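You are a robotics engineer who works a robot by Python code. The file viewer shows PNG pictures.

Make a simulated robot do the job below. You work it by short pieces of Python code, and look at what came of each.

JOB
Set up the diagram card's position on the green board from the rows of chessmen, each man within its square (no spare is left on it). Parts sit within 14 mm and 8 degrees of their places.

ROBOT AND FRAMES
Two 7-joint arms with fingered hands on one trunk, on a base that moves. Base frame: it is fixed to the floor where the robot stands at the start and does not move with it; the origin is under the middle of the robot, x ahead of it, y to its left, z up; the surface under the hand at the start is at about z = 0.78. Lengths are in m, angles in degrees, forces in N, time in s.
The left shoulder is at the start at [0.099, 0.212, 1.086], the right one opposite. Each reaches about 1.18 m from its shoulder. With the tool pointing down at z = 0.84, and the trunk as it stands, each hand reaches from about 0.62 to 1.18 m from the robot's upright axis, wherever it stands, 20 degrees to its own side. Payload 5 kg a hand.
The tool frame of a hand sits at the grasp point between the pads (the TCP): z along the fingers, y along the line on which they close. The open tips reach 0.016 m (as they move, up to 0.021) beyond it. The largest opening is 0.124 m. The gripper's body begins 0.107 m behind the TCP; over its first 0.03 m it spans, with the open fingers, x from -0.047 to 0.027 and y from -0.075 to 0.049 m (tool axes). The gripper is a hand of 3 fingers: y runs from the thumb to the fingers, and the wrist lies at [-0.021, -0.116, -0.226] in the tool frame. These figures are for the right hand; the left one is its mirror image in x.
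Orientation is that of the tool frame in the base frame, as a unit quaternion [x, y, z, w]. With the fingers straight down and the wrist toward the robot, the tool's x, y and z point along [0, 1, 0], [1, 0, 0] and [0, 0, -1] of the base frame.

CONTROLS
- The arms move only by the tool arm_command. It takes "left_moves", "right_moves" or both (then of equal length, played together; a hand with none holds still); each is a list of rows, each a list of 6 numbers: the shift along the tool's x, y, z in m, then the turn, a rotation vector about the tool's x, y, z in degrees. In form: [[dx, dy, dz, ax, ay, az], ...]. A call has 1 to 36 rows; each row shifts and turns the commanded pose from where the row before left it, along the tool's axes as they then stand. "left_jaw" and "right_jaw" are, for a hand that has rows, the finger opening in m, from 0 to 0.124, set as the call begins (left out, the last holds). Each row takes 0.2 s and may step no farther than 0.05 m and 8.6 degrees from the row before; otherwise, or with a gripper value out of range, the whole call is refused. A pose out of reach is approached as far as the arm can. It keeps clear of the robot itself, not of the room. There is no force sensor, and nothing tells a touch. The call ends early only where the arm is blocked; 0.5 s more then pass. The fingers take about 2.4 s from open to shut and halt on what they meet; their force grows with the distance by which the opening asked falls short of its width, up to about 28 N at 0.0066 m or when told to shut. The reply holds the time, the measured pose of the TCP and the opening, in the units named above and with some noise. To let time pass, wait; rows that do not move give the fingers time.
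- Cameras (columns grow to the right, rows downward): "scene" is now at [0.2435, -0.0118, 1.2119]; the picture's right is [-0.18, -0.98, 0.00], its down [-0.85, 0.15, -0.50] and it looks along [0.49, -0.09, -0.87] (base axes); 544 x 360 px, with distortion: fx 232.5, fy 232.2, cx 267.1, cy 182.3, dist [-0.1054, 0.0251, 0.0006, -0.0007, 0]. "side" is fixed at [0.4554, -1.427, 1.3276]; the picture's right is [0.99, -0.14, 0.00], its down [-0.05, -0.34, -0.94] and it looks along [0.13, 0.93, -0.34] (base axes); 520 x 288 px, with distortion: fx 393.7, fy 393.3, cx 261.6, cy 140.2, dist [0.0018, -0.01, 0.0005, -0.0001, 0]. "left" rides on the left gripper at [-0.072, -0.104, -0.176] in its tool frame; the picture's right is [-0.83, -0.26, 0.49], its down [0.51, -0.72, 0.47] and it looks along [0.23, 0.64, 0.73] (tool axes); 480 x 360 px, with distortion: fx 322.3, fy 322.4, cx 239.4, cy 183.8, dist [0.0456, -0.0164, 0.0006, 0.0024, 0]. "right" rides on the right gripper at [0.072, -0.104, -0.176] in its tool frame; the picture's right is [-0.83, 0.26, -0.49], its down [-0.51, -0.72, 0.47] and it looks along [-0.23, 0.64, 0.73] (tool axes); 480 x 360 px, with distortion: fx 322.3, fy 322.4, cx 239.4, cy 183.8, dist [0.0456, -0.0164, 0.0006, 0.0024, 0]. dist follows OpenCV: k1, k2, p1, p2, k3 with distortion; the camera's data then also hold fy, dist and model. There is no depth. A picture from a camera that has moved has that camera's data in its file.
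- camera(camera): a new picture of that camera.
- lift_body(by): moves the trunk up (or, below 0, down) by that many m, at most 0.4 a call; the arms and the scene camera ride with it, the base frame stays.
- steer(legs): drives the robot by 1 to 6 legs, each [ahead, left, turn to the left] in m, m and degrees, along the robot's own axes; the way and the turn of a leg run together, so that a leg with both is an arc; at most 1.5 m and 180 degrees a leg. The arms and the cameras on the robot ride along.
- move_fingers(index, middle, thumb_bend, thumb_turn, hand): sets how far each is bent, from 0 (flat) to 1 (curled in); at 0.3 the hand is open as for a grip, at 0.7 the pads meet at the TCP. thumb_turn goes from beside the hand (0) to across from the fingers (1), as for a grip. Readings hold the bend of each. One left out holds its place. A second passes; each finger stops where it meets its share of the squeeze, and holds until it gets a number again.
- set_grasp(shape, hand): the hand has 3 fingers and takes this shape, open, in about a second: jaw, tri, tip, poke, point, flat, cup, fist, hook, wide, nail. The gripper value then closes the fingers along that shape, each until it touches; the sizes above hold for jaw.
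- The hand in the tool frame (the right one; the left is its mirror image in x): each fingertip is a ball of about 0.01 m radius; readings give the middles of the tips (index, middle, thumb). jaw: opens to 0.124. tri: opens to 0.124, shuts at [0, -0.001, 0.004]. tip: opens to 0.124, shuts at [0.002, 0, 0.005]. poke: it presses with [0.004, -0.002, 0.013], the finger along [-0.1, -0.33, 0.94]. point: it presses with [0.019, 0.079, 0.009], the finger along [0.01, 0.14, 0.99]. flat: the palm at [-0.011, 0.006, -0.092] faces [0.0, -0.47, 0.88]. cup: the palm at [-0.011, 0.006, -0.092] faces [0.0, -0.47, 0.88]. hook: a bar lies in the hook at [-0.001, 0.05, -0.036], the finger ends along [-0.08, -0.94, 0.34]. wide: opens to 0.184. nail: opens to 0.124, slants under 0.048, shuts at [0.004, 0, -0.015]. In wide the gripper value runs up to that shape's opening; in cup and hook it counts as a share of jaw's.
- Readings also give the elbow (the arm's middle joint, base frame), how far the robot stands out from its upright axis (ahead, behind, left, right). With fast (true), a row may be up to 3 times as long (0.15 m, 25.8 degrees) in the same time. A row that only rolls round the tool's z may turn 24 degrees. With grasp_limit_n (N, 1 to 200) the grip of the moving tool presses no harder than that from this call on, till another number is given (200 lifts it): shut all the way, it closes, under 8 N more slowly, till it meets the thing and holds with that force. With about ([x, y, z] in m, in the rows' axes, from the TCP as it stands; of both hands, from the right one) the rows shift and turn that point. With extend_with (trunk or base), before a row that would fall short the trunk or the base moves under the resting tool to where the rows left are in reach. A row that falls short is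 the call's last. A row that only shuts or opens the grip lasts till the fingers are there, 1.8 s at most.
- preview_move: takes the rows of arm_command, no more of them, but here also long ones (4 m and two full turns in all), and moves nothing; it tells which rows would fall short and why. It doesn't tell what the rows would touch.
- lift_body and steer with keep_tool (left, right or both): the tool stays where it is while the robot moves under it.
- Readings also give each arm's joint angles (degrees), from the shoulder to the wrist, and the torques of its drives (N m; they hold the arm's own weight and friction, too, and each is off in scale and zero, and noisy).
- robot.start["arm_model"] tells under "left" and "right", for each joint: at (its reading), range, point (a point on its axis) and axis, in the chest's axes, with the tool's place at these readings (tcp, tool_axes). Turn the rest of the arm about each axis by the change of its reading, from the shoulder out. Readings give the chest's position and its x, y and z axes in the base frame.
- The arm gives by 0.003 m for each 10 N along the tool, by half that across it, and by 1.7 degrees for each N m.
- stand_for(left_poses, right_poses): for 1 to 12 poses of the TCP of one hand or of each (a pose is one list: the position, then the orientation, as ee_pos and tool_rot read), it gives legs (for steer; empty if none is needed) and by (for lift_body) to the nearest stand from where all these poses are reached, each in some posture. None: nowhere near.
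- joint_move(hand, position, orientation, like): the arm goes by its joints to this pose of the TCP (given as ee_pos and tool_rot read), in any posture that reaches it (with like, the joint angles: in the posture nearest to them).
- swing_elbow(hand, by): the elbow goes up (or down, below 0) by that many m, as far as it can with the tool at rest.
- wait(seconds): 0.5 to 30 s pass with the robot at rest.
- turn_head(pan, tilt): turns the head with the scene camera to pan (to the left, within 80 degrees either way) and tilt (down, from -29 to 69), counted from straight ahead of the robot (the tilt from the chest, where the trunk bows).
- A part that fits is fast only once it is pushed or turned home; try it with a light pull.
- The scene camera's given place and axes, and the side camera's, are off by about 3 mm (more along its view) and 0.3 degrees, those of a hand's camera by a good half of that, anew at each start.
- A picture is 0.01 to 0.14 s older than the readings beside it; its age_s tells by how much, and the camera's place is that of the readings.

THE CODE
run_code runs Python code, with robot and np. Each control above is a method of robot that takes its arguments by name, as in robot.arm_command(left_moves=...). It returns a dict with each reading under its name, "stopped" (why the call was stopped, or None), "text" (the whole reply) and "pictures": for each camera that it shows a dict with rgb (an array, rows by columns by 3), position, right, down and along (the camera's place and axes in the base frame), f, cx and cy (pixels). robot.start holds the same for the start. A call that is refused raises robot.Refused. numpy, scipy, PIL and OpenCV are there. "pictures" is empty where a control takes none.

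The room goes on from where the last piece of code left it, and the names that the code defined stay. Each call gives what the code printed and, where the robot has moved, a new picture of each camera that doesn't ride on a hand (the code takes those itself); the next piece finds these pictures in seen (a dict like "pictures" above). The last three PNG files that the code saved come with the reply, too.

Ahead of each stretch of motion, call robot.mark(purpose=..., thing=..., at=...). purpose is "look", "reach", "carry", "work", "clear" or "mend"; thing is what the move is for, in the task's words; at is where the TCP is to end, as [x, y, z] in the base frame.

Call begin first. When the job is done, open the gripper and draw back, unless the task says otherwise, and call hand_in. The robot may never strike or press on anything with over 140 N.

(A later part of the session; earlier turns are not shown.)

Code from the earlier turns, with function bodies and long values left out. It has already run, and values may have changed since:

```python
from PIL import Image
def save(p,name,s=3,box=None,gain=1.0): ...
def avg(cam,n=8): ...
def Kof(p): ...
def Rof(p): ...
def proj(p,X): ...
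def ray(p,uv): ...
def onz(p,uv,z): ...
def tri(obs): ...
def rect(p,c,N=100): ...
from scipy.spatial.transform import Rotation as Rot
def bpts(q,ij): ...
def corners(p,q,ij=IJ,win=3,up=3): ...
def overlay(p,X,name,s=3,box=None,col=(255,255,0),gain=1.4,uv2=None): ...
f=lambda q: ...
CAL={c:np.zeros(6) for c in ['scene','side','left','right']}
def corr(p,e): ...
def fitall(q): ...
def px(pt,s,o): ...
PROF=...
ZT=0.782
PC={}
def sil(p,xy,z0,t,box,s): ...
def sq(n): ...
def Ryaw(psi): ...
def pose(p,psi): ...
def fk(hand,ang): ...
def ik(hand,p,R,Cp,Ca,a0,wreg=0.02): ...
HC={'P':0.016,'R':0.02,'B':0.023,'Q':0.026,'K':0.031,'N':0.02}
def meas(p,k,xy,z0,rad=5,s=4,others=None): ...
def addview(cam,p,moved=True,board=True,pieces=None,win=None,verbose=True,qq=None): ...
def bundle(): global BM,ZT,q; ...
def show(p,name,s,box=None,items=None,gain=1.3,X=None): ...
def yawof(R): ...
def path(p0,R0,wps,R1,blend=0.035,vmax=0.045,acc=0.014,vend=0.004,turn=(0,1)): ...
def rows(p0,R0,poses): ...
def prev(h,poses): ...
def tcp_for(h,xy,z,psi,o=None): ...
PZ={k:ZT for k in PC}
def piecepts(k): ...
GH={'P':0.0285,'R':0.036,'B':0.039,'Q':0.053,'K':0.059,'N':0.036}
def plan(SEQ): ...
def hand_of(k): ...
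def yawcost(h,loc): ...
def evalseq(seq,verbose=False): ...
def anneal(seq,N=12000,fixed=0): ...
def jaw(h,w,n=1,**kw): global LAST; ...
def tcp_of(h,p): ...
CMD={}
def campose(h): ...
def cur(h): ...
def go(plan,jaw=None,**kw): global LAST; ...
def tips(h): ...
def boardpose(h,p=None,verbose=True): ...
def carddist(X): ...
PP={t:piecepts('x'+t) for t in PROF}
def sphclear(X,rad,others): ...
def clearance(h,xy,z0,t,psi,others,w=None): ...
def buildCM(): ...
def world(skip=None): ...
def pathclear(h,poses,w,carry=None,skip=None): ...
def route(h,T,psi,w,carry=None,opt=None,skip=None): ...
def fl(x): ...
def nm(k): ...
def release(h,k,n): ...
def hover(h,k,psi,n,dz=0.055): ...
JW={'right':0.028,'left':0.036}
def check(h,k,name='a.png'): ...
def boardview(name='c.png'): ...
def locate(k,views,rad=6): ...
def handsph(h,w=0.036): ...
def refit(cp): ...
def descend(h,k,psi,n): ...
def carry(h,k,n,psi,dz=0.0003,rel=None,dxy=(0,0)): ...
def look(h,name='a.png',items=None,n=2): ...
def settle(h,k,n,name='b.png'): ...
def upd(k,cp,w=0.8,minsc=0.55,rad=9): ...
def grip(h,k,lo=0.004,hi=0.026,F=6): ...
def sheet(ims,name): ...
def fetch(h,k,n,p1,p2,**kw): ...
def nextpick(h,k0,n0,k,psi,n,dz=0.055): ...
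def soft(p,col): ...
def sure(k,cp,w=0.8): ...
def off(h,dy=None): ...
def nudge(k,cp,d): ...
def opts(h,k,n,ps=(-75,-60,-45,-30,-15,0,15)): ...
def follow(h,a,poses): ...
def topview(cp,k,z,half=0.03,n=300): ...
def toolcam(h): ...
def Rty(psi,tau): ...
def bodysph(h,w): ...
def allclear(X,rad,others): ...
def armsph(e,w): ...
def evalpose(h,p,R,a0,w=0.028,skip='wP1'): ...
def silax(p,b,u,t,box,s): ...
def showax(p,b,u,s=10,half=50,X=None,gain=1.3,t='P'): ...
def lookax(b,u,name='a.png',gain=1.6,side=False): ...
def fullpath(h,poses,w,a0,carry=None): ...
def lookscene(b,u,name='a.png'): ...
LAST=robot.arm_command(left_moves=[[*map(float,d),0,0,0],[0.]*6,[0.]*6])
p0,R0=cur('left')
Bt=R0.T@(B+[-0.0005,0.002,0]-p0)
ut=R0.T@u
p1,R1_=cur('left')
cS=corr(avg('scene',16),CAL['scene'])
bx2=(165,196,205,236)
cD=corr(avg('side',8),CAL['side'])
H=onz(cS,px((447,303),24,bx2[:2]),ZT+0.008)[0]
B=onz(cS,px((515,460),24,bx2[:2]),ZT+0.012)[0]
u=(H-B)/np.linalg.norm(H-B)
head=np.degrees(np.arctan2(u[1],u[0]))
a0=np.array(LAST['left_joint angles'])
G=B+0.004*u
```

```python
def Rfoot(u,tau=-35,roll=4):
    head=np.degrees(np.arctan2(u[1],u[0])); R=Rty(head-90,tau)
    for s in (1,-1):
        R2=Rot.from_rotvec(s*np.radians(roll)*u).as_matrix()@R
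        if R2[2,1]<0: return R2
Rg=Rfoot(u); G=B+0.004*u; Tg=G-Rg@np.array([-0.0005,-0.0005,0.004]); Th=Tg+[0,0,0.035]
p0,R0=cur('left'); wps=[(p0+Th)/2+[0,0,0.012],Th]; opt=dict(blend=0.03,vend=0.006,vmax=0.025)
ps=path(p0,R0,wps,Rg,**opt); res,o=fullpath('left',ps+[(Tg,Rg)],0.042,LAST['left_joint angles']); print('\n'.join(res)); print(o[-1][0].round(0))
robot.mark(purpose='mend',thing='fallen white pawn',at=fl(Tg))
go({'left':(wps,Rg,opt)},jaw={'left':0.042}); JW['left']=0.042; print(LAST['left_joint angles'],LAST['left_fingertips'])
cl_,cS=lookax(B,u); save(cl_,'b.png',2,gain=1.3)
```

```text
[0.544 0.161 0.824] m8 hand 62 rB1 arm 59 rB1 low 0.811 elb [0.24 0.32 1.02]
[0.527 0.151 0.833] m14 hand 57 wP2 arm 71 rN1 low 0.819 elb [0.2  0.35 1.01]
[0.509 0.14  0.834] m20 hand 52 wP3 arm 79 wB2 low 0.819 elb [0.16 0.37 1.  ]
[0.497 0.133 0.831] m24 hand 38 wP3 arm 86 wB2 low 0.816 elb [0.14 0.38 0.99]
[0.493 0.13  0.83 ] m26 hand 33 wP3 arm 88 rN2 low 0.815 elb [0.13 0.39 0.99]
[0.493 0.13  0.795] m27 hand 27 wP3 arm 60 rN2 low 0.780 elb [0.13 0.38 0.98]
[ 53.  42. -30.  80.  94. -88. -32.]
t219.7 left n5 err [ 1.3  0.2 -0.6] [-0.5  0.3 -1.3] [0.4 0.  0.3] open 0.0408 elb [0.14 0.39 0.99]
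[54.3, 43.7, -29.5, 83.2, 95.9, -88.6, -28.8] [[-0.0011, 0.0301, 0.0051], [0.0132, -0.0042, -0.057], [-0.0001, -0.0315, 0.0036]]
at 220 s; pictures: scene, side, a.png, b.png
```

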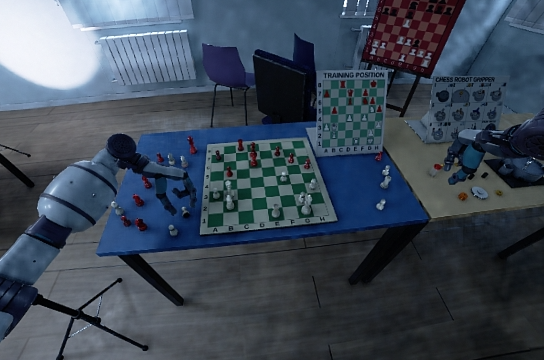

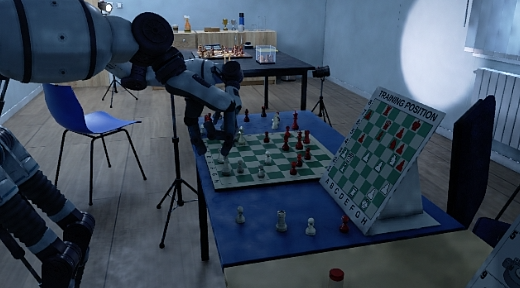

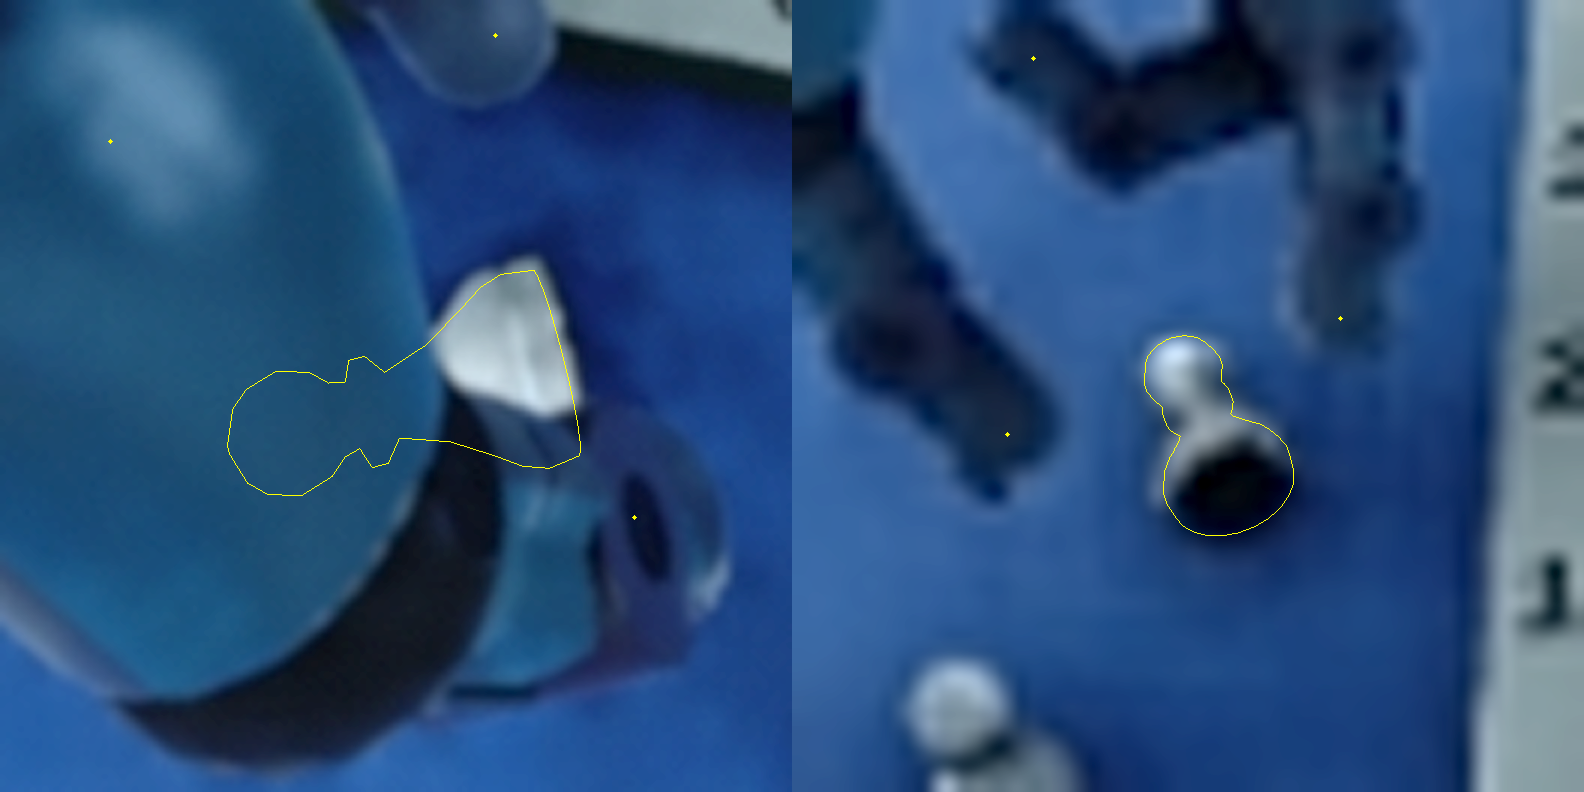

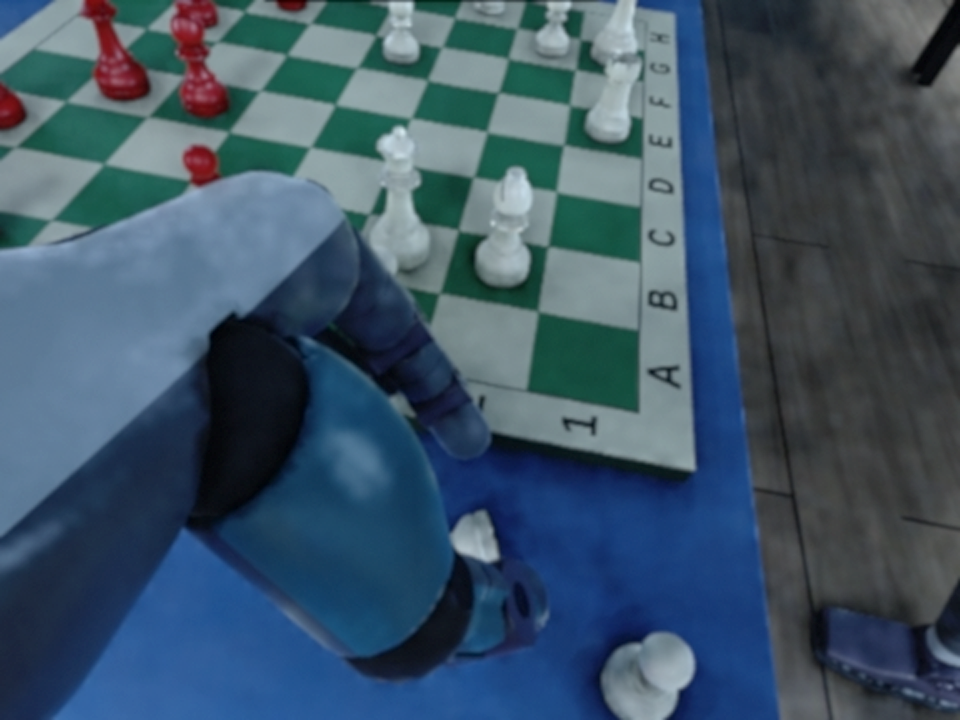

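```python
def truetcp(h,cp):
    tc=toolcam(h); Rt=Rof(cp).T@Rof(tc); return cp['position']-Rt@tc['position'],Rt
tt,Rt=truetcp('left',cl_); print('by board',tt.round(4),'filtered',cur('left')[0].round(4),np.degrees(Rot.from_matrix(Rt@Rg.T).as_rotvec()).round(2))
B=B-0.0004*u
CMD['left']=((tt*0.7+0.3*cur('left')[0]),cur('left')[1])
G=B+0.0038*u; G[2]=ZT+0.0125
FO=np.array([0.0002,-0.0005,0.0042])
Tg=G-Rg@FO
robot.mark(purpose='mend',thing='fallen white pawn',at=fl(Tg))
go({'left':([Tg+[0,0,0.018],Tg],Rg,dict(vmax=0.012,acc=0.008,blend=0.005,vend=0.003))}); print(LAST['left_fingertips'])
def lookfoot(b,u,name='a.png'):
    p=avg('left',3); c,n_=refit(corr(p,CAL['left'])); tt,Rt=truetcp('left',c); ft=np.array(LAST['left_fingertips'])+[0.0009,0,0]; X=tt+ft@Rt.T
    cS=corr(avg('scene',8),CAL['scene'])
    print('corners',n_,'tcp',tt.round(4),'tips',X[[0,2]].round(4).tolist(),'h along pawn',((X[[0,2]]-b)@u*1000).round(1))
    Image.fromarray(np.hstack([showax(c,b,u,6,66,X=X,gain=1.5),showax(cS,b,u,18,22,X=X,gain=1.5)])).save(name); return c,tt,Rt
_v=lookfoot(B,u); print(Tg)
```

```text
by board [0.4932 0.1316 0.8301] filtered [0.4929 0.1306 0.8294] [0.5  0.04 0.21]
t221.0 left n5 err [ 2.  -0.8  2.7] [ 1.  -2.   1.8] [-0.1 -0.   0.2] open 0.041 elb [0.13 0.38 0.98]
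[[-0.0011, 0.0301, 0.0051], [0.0132, -0.0042, -0.057], [-0.0001, -0.0315, 0.0036]]
corners 20 tcp [0.4924 0.129  0.7991] tips [[0.5048, 0.1018, 0.7929], [0.4752, 0.1556, 0.798]] h along pawn [2.6 4. ]
[0.49198211 0.1298993  0.7963308 ]
at 221 s; pictures: scene, side, a.png
```

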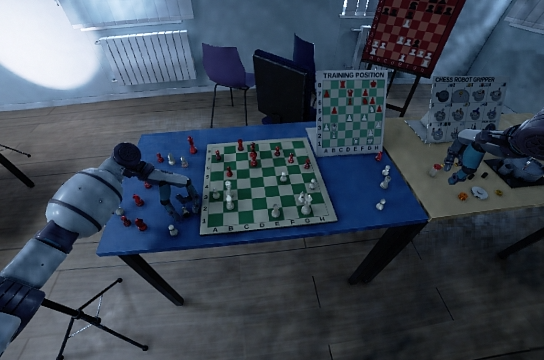

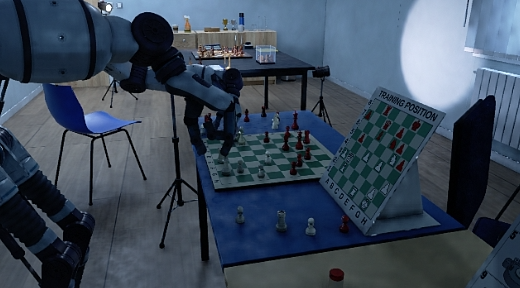

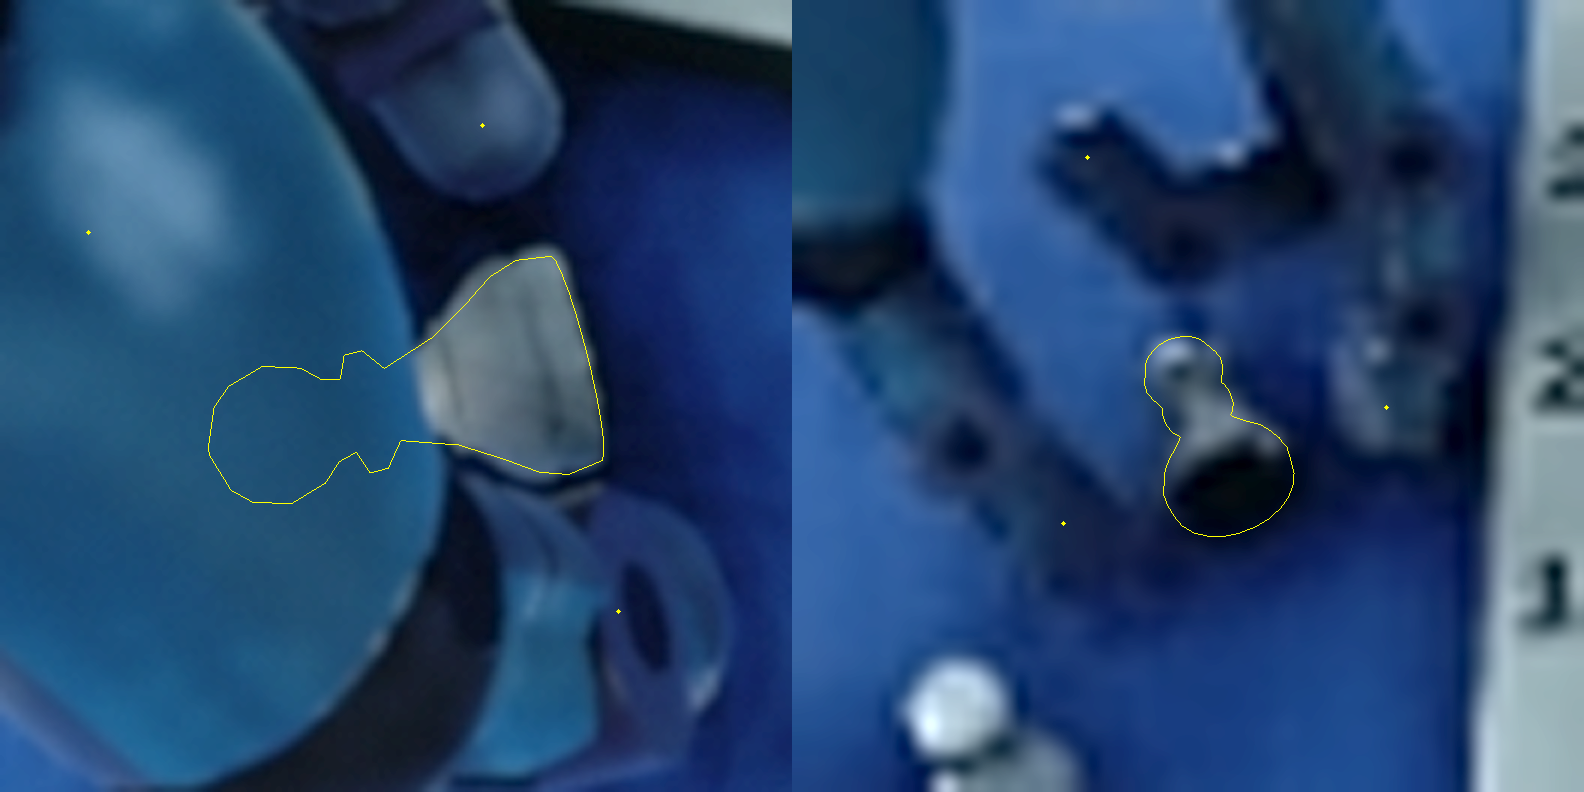

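```python
def shift(h,d,n=1):
    global LAST
    p0,R0=cur(h); r_=[*map(float,R0.T@np.array(d)/n),0,0,0]
    LAST=robot.arm_command(**{h+'_moves':[r_]*n}); CMD[h]=(p0+d,R0); print(LAST['t'],LAST[h+'_ee_pos'],LAST[h+'_opening'],LAST[h+'_fingertips'],LAST['stopped'] or '')
shift('left',np.array([0.0001,0.0003,-0.0027]))
_v=lookfoot(B,u)
```

```text
221.5 [0.4932, 0.1274, 0.7969] 0.0422 [[-0.0004, 0.0289, 0.0038], [0.0132, -0.0042, -0.057], [-0.0001, -0.0315, 0.0036]] 
corners 23 tcp [0.493  0.1286 0.7981] tips [[0.5059, 0.103, 0.7928], [0.4757, 0.1551, 0.7967]] h along pawn [4.2 4.4]
at 222 s; pictures: scene, side, a.png
```

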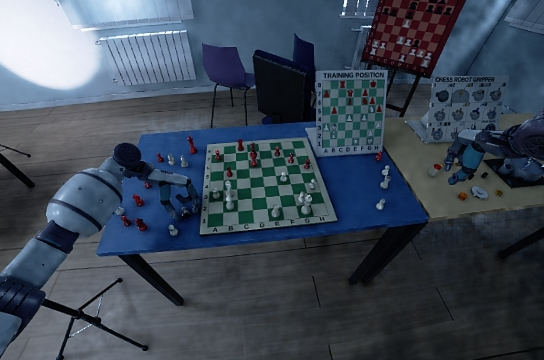

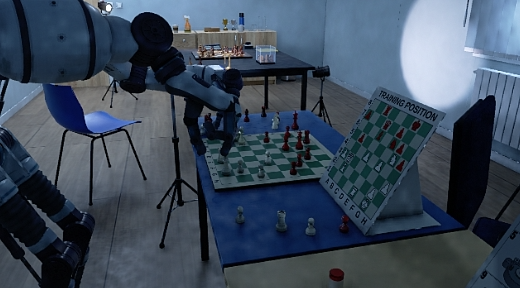

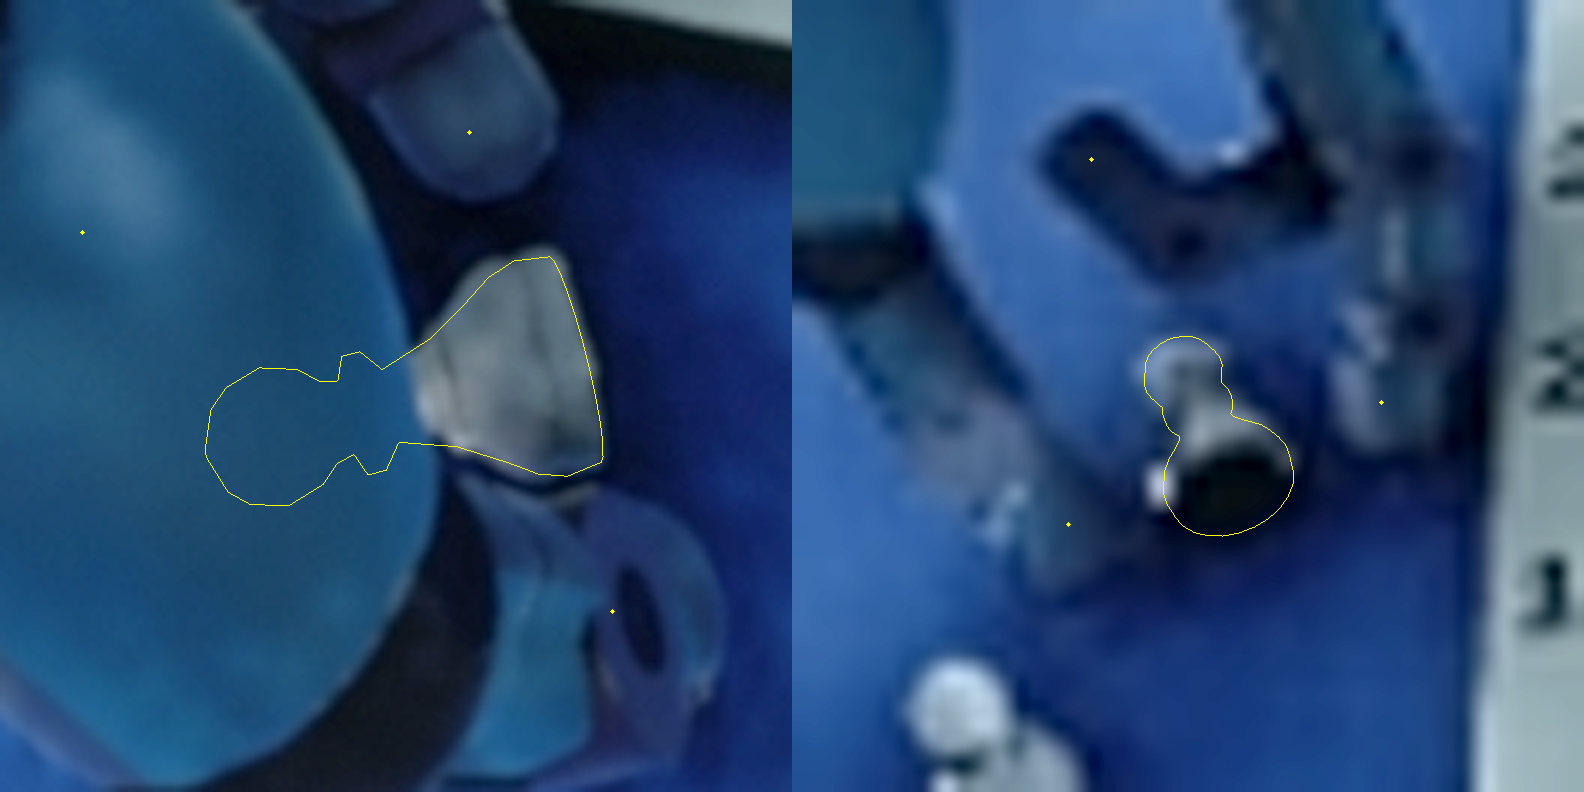

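```python
CMD['left']=(Tg+np.array([0.0001,0.0003,-0.0027]),Rg.copy())
Rg2=Rfoot(u,-35,1.0); G=B+0.0040*u; G[2]=0.7943; Tg2=G-Rg2@FO; print(Tg2)
p0,R0=cur('left'); mid_=((p0+Tg2)/2+[0,0,0.001],R0@Rot.from_rotvec(Rot.from_matrix(R0.T@Rg2).as_rotvec()/2).as_matrix())
LAST=robot.arm_command(left_moves=rows(p0,R0,[mid_,(Tg2,Rg2)])); CMD['left']=(Tg2.copy(),Rg2.copy()); print(LAST['left_ee_pos'],LAST['left_fingertips'])
_v=lookfoot(B,u)
```

```text
[0.49205569 0.13017224 0.79784591]
[0.4932, 0.1304, 0.7964] [[0.0, 0.0321, 0.0058], [0.0132, -0.0042, -0.057], [-0.0001, -0.0315, 0.0036]]
corners 21 tcp [0.4915 0.1303 0.7975] tips [[0.5057, 0.1014, 0.7918], [0.4741, 0.1566, 0.7946]] h along pawn [3.3 4. ]
at 222 s; pictures: scene, side, a.png
```

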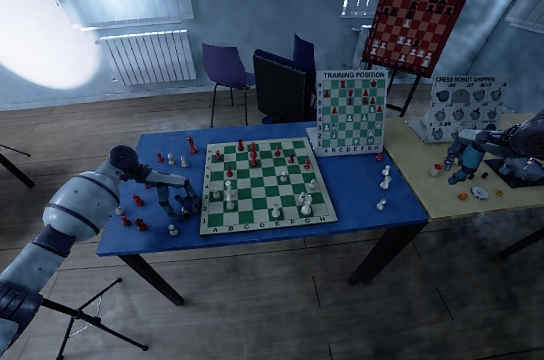

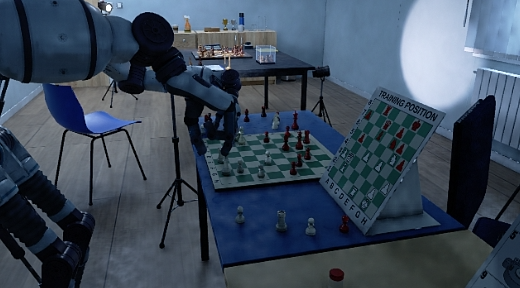

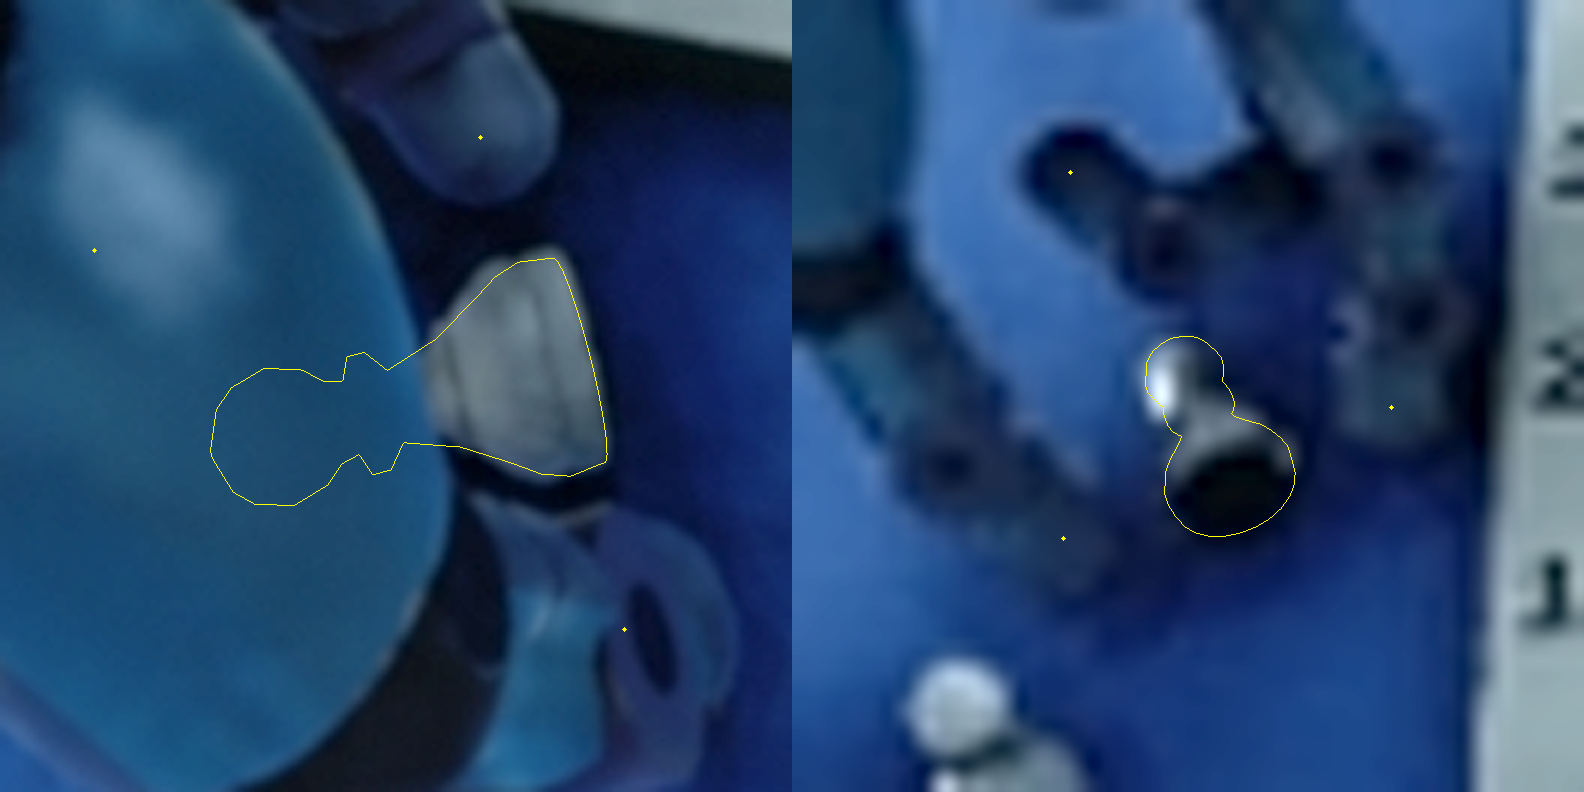

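```python
jaw('left',0.0,grasp_limit_n=3)
_v=lookfoot(B,u)
```

```text
t223.8 left jaw 0.0161 [[-0.0023, 0.0185, 0.0061], [0.0136, -0.0044, -0.0615], [0.0001, -0.0224, 0.0036]] [0.4934, 0.1303, 0.7969] 
corners 21 tcp [0.4919 0.1305 0.7982] tips [[0.4974, 0.1123, 0.7936], [0.4793, 0.1492, 0.7951]] h along pawn [1.5 4.6]
at 224 s; pictures: scene, side, a.png
```

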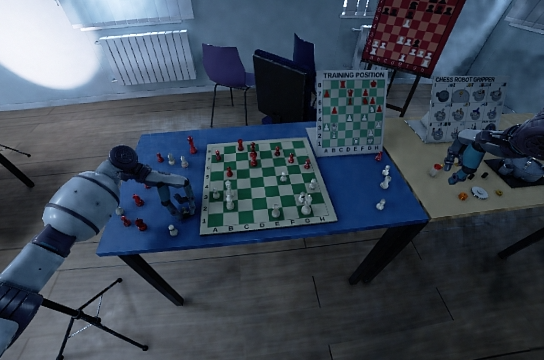

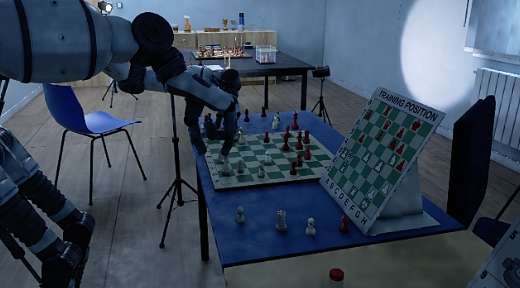

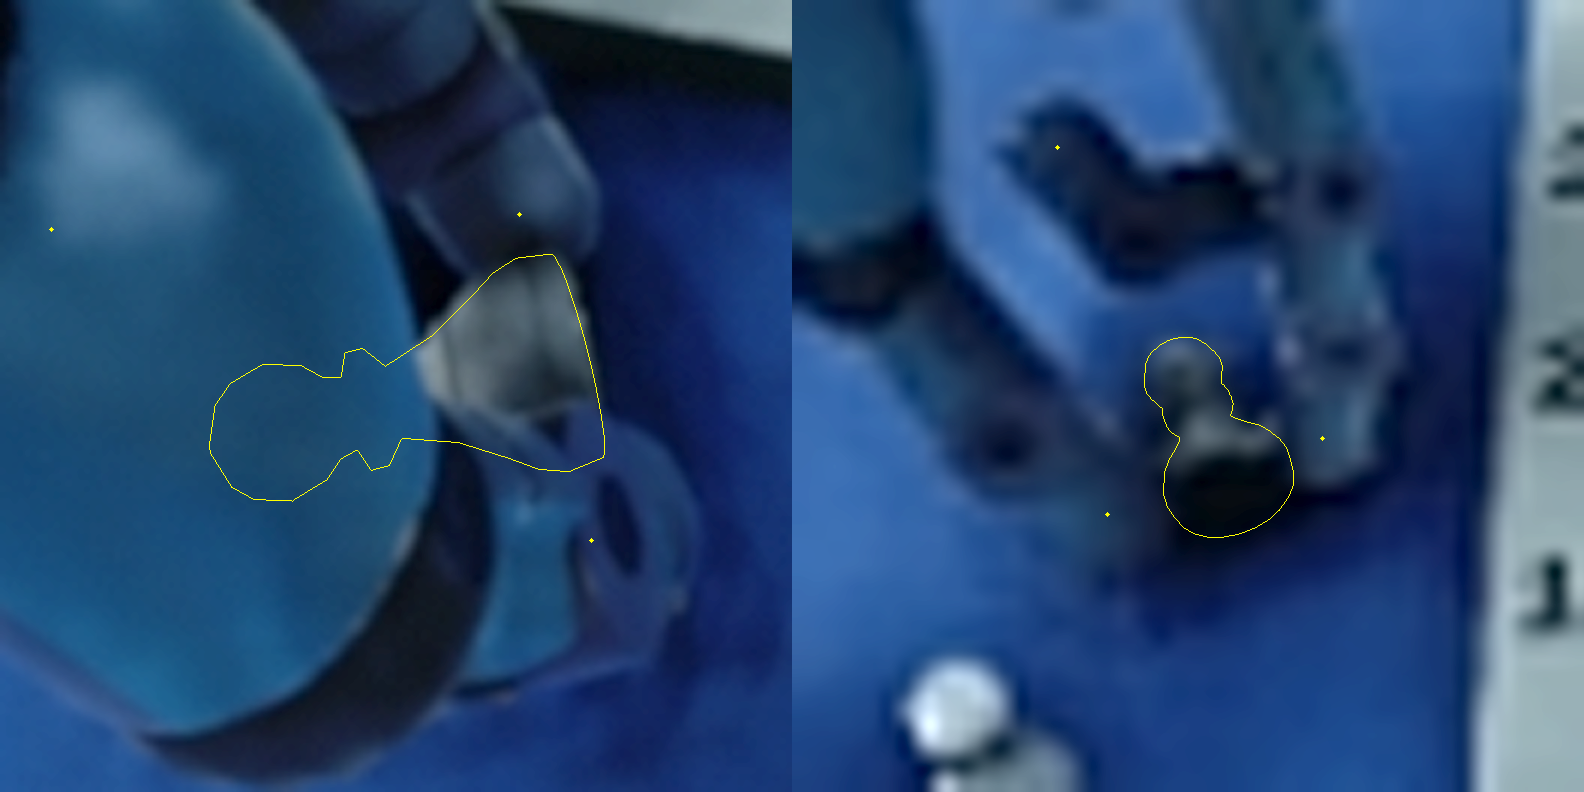

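```python
c_,tt,Rt=_v; ft=np.array(LAST['left_fingertips'])+[0.0009,0,0]
lt=ft[0]-ft[2]; lt/=np.linalg.norm(lt); ut=Rt.T@u; ut=ut-0.8*lt*(ut@lt); ut/=np.linalg.norm(ut)
Pt=(ft[0]+ft[2])/2; Bt=Pt-0.0032*ut; print(ut,Bt)
def Rup(psi):
    y=np.array([0,1.,0]); y=y-ut*(y@ut); y/=np.linalg.norm(y); A=np.c_[np.cross(y,-ut),y,-ut]
    return Ryaw(psi)@A.T
p0,R0=cur('left'); best_=None
for xy in [(0.55,0.19),(0.58,0.19),(0.61,0.19),(0.56,0.22)]:
  for psi in [-55,-45,-35]:
    R=Rup(psi); T=np.r_[xy,0.7945]-R@Pt; S=bodysph('left',0.036); X=T+S[:,:3]@R.T; c1=allclear(X,S[:,3],world())
    print(xy,psi,round(c1[0]*1000),c1[1],'cam low',(X[-2,2]-S[-2,3]).round(3),'tilt',np.degrees(np.arccos(-R[2,2])).round(0))
```

```text
[ 0.87917308  0.06508304 -0.47203696] [-0.00301335 -0.00215827  0.00636052]
(0.55, 0.19) -55 3 wP3 cam low 0.778 tilt 62.0
(0.55, 0.19) -45 8 wP3 cam low 0.778 tilt 62.0
(0.55, 0.19) -35 17 wP3 cam low 0.778 tilt 62.0
(0.58, 0.19) -55 20 wP3 cam low 0.778 tilt 62.0
(0.58, 0.19) -45 23 wP3 cam low 0.778 tilt 62.0
(0.58, 0.19) -35 31 wP2 cam low 0.778 tilt 62.0
(0.61, 0.19) -55 -5 wP3 cam low 0.778 tilt 62.0
(0.61, 0.19) -45 2 wP3 cam low 0.778 tilt 62.0
(0.61, 0.19) -35 26 wP2 cam low 0.778 tilt 62.0
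(0.56, 0.22) -55 18 wP3 cam low 0.778 tilt 62.0
(0.56, 0.22) -45 16 wP3 cam low 0.778 tilt 62.0
(0.56, 0.22) -35 20 wP3 cam low 0.778 tilt 62.0
at 224 s; pictures: none, as the robot has not moved
```

```python
Re=Rup(-40)@Rot.from_euler('y',-7,degrees=True).as_matrix(); XY=np.array([0.58,0.19])
Te=np.r_[XY,0.7948]-Re@Pt
wps=[p0+[0.004,0.003,0.018],Te+[-0.004,-0.003,0.018],Te]; opt=dict(blend=0.012,vend=0.003,turn=(0.06,0.92))
ps=path(p0,R0,wps,Re,**opt); res,o=fullpath('left',ps,0.022,LAST['left_joint angles']); print('\n'.join(res)); print(o[-1][0].round(0))
pv=robot.preview_move(left_moves=rows(p0,R0,ps))['text']; print(pv); assert 'every row' in pv
assert min(int(r_.split('hand ')[1].split()[0]) for r_ in res)>12
robot.mark(purpose='mend',thing='fallen white pawn',at=fl(Te))
go({'left':(wps,Re,opt)}); print(LAST['left_fingertips'],LAST['left_joint angles'])
p1,R1_=cur('left'); B=p1+R1_@Bt; u=R1_@ut; print(B,u)
_v=lookscene(B,u)
```

```text
[0.493 0.131 0.8  ] m29 hand 34 wP3 arm 61 rN2 low 0.786 elb [0.13 0.38 0.98]
[0.494 0.131 0.805] m28 hand 36 wP3 arm 65 rN2 low 0.791 elb [0.13 0.38 0.98]
[0.497 0.133 0.812] m33 hand 39 wP3 arm 83 rN2 low 0.798 elb [0.11 0.4  0.99]
[0.504 0.138 0.816] m37 hand 45 wP3 arm 99 rN2 low 0.801 elb [0.1  0.41 1.  ]
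[0.512 0.143 0.816] m42 hand 52 wP3 arm 111 rN2 low 0.800 elb [0.09 0.42 1.  ]
[0.519 0.148 0.816] m43 hand 57 wP2 arm 120 rN2 low 0.800 elb [0.08 0.43 1.01]
[0.527 0.153 0.816] m39 hand 58 wP2 arm 126 rN2 low 0.800 elb [0.07 0.43 1.01]
[0.535 0.158 0.816] m36 hand 59 wP2 arm 130 rN2 low 0.800 elb [0.06 0.44 1.01]
[0.543 0.163 0.816] m33 hand 60 wP2 arm 131 rN2 low 0.800 elb [0.05 0.44 1.  ]
[0.551 0.168 0.816] m31 hand 62 wP2 arm 130 rN2 low 0.800 elb [0.05 0.43 0.99]
[0.559 0.173 0.816] m30 hand 62 wP2 arm 120 wP3 low 0.801 elb [0.04 0.43 0.98]
[0.567 0.178 0.816] m29 hand 60 wP2 arm 103 wP3 low 0.801 elb [0.03 0.41 0.97]
[0.574 0.182 0.813] m30 hand 46 wP3 arm 81 wP3 low 0.798 elb [0.02 0.4  0.95]
[0.577 0.185 0.806] m31 hand 35 wP3 arm 63 wP3 low 0.792 elb [0.01 0.38 0.93]
[0.578 0.185 0.801] m31 hand 32 wP3 arm 58 wP3 low 0.787 elb [0.   0.38 0.93]
[0.579 0.186 0.798] m32 hand 30 wP3 arm 55 wP3 low 0.784 elb [0.   0.38 0.93]
[0.579 0.186 0.798] m32 hand 30 wP3 arm 54 wP3 low 0.783 elb [0.   0.38 0.93]
[ 31.  42. -30. 112. -12. -51.  -3.]
every row is in reach
left fingertips at the last pose, as now bent (base frame): [[0.596, 0.176, 0.793], [0.545, 0.156, 0.842], [0.565, 0.201, 0.793]]
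t227.5 left n17 err [ 2.2 -2.4 -1.2] [ 1.  -1.7 -0.6] [ 0.  -0.   0.2] open 0.016 elb [0.   0.37 0.92]
[[-0.0023, 0.0185, 0.0061], [0.0116, -0.004, -0.0639], [-0.001, -0.022, 0.0041]] [30.9, 41.6, -29.4, 112.1, -11.9, -51.2, -4.1]
[0.58032298 0.18893456 0.79131045] [0.07826614 0.09274852 0.99260875]
at 228 s; pictures: scene, side, a.png
```

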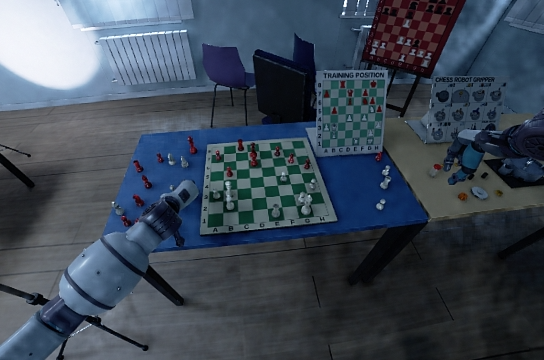

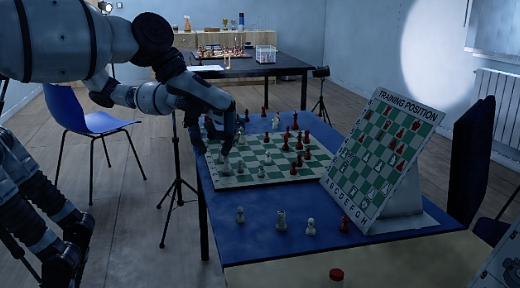

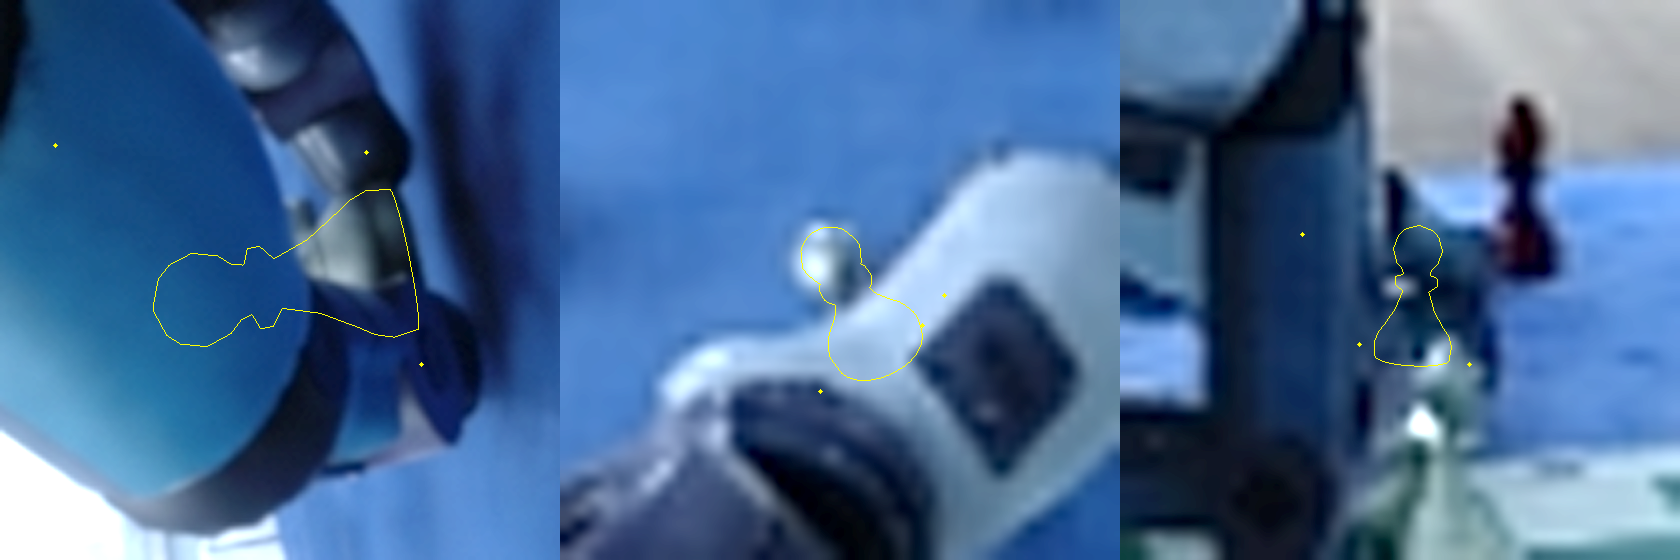

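```python
jaw('left',0.044); JW['left']=0.044
_v=lookscene(np.r_[B[:2],ZT],np.array([0,0,1.]))
```

```text
t229.1 left jaw 0.0448 [[-0.0015, 0.0325, 0.0046], [0.0117, -0.0039, -0.057], [0.0004, -0.0323, 0.0047]] [0.581, 0.1834, 0.7967]
at 229 s; pictures: scene, side, a.png
```

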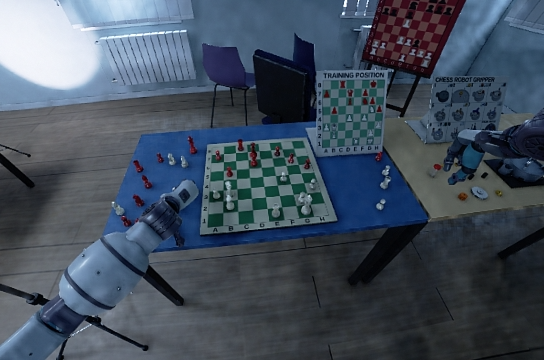

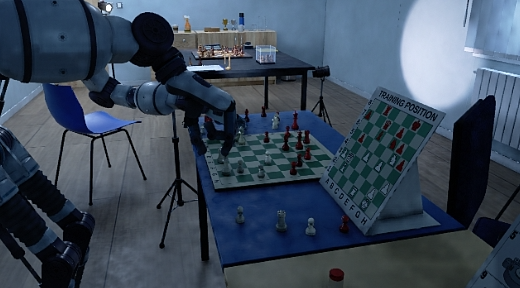

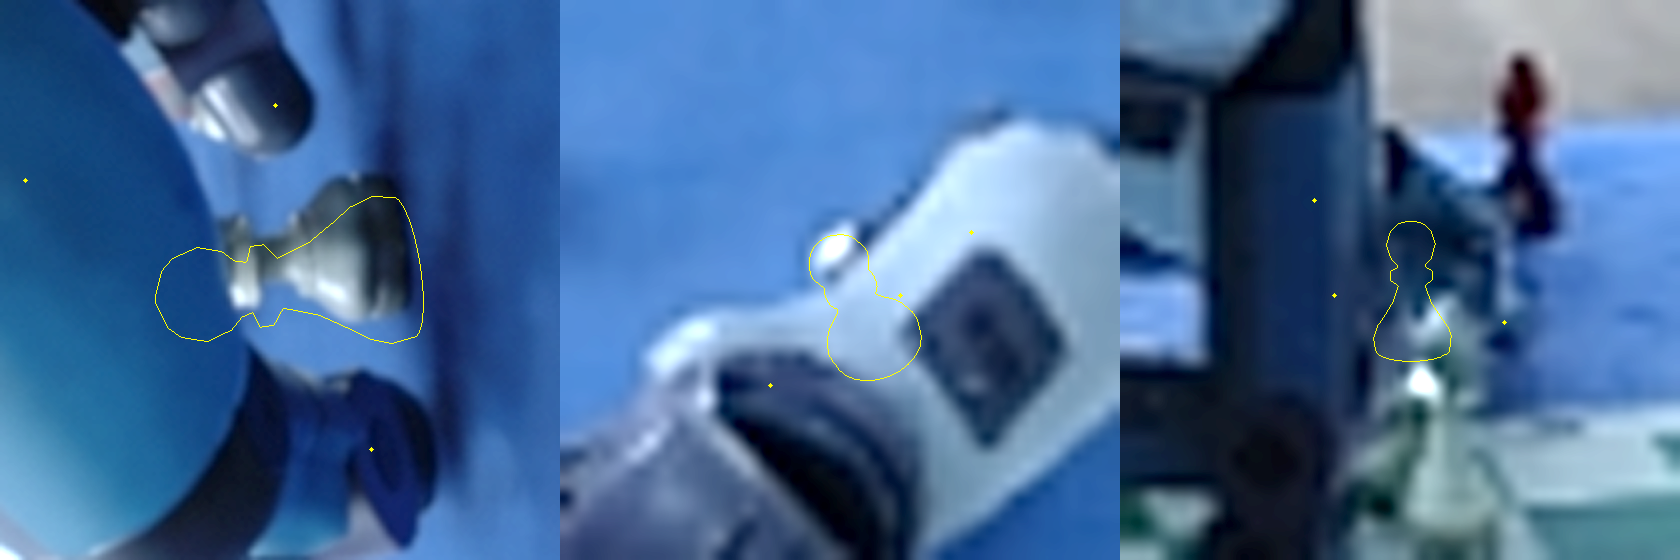

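```python
PC['wP1']=B[:2]+0.0036*np.array([np.cos(np.radians(-40)),np.sin(np.radians(-40))])+0.002*np.array([0.64,0.77]); PZ['wP1']=ZT
def off(h,dy=None): return np.array([0.0015,0.0004,0]) if h=='right' else np.array([-0.0004,0.0008,0])
p0,R0=cur('left'); T=tcp_for('left',PC['wP1'],ZT+0.055,-40)
wps=[p0+[0,0,0.025],T]; opt=dict(blend=0.015,vend=0.004,turn=(0.1,1))
ps=path(p0,R0,wps,Ryaw(-40),**opt); res,o=fullpath('left',ps,0.044,LAST['left_joint angles']); print('\n'.join(res))
assert min(int(r_.split('hand ')[1].split()[0]) for r_ in res)>3
robot.mark(purpose='reach',thing='white pawn for d4',at=fl(T-[0,0,0.0215]))
go({'left':(wps,-40,opt)})
def intool(h,k,name='a.png',cp=None):
    """picture with the camera placed from the filtered pose; returns the measured place"""
    p=avg(h,3); cp=corr(p,CAL[h]); c2,n_=refit(cp)
    if n_>=8:
        tt,Rt=truetcp(h,c2); print('board tcp - filtered',((tt-cur(h)[0])*1000).round(1),n_); CMD[h]=(0.7*tt+0.3*cur(h)[0],cur(h)[1]); cp=c2
    tt,Rt=truetcp(h,cp); cp=dict(cp); cp['position']=cp['position']+cur(h)[0]-tt
    m=meas(cp,k,PC[k],PZ[k],rad=12)
    if m: print(k,'off',((onz(cp,m[0],PZ[k]+HC[k[1]])[0][:2]-PC[k])*1000).round(1),m[1],round(float(m[2]),2))
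    u_=proj(cp,[*PC[k],PZ[k]+0.025])[0].astype(int); show(cp,name,9,(u_[0]-55,u_[1]-50,u_[0]+55,u_[1]+50),gain=1.2); return cp,m
cp,m=intool('left','wP1')
```

```text
[0.579 0.185 0.799] m32 hand 11 wP1 arm 55 wP3 low 0.783 elb [0.   0.38 0.92]
[0.579 0.185 0.802] m31 hand 12 wP1 arm 59 wP3 low 0.786 elb [0.01 0.38 0.93]
[0.579 0.185 0.806] m31 hand 13 wP1 arm 77 wP3 low 0.791 elb [0.02 0.39 0.94]
[0.579 0.185 0.811] m31 hand 13 wP1 arm 99 wP3 low 0.796 elb [0.03 0.41 0.96]
[0.58  0.185 0.817] m33 hand 13 wP1 arm 116 rN2 low 0.801 elb [0.05 0.42 0.98]
[0.58  0.186 0.822] m35 hand 14 wP1 arm 121 rN2 low 0.806 elb [0.06 0.43 0.99]
[0.581 0.186 0.827] m39 hand 15 wP1 arm 125 rN2 low 0.811 elb [0.07 0.43 1.  ]
[0.582 0.188 0.831] m42 hand 16 wP1 arm 129 rN2 low 0.815 elb [0.08 0.43 1.01]
[0.583 0.188 0.833] m45 hand 17 wP1 arm 131 rN2 low 0.818 elb [0.09 0.43 1.01]
[0.584 0.189 0.835] m46 hand 17 wP1 arm 132 rN2 low 0.820 elb [0.09 0.43 1.01]
[0.584 0.189 0.835] m47 hand 18 wP1 arm 132 rN2 low 0.820 elb [0.09 0.43 1.01]
t231.6 left n11 err [ 0.4 -1.7 -0.2] [-1.9  0.2 -0.9] [ 0.  -0.1  0.1] open 0.0448 elb [0.09 0.43 1.01]
board tcp - filtered [-1.  -0.4 -0.5] 8
wP1 off [-1.4 -1.2] [ 2.25 -0.75] 0.69
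at 232 s; pictures: scene, side, a.png
```

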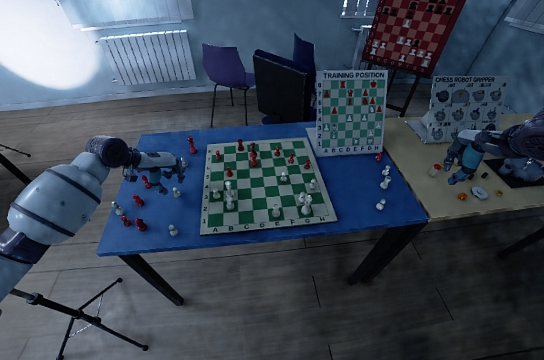

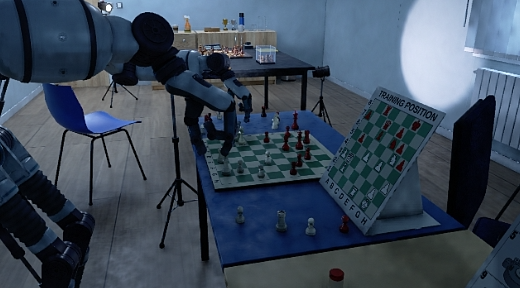

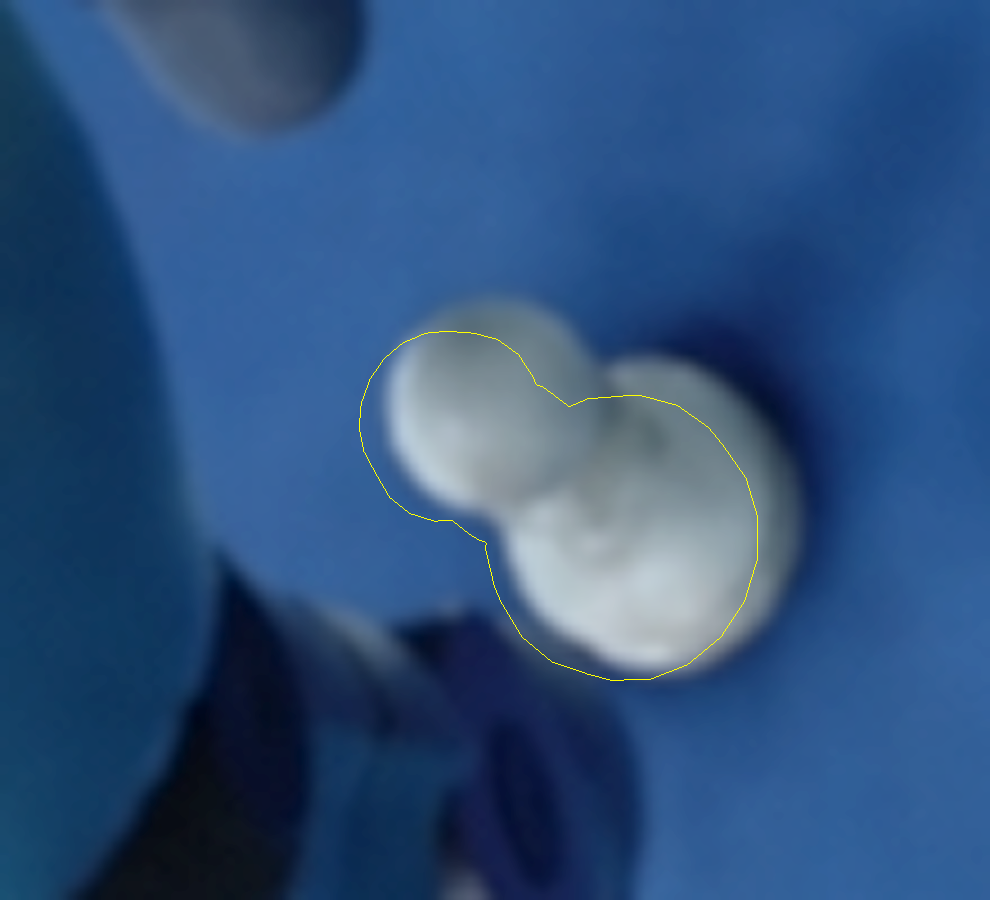

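```python
PROF['P']=[(0,12),(4,12.4),(7,11.8),(10,10),(14,6.5),(16,5),(21,4.2),(23,7.2),(25,7.2),(26,4.5),(28,5.3),(30,7),(32,7.9),(34,8.1),(36,7.9),(38,7),(40,5.4),(41.5,3),(42,0.5)]; PP['P']=piecepts('xP')
nudge('wP1',cp,[4.5,-2.2])
T=tcp_for('left',PC['wP1'],ZT+0.0335,-40)
robot.mark(purpose='reach',thing='white pawn for d4',at=fl(T))
go({'left':([T],-40,dict(vmax=0.012,acc=0.008,vend=0.003))},jaw={'left':0.03}); JW['left']=0.03
def pinchview(h,t,name='a.png',s=9,gain=1.2):
    """draws the man where it should be for a centred pinch, fixed in the tool frame"""
    tc=toolcam(h); tc['rgb']=avg(h,3)['rgb']; o=off(h); b=np.array([o[0],o[1],GH[t]+0.005])
    ft=np.array(LAST[h+'_fingertips'])[[0,2]]+[0.0009 if h=='left' else 0,0,0]
    im=showax(tc,b,np.array([0,0,-1.]),s,55,X=ft,gain=gain,t=t)
    if name: Image.fromarray(im).save(name)
    return tc,im
tc,_=pinchview('left','P')
```

```text
wP1 nudge [-2.6 -2.9]
t232.9 left n4 err [ 0.3 -0.8  0.1] [-0.5 -1.  -0.6] [ 0.1 -0.1  0.2] open 0.0329 elb [0.09 0.42 1.  ]
at 233 s; pictures: scene, side, a.png
```

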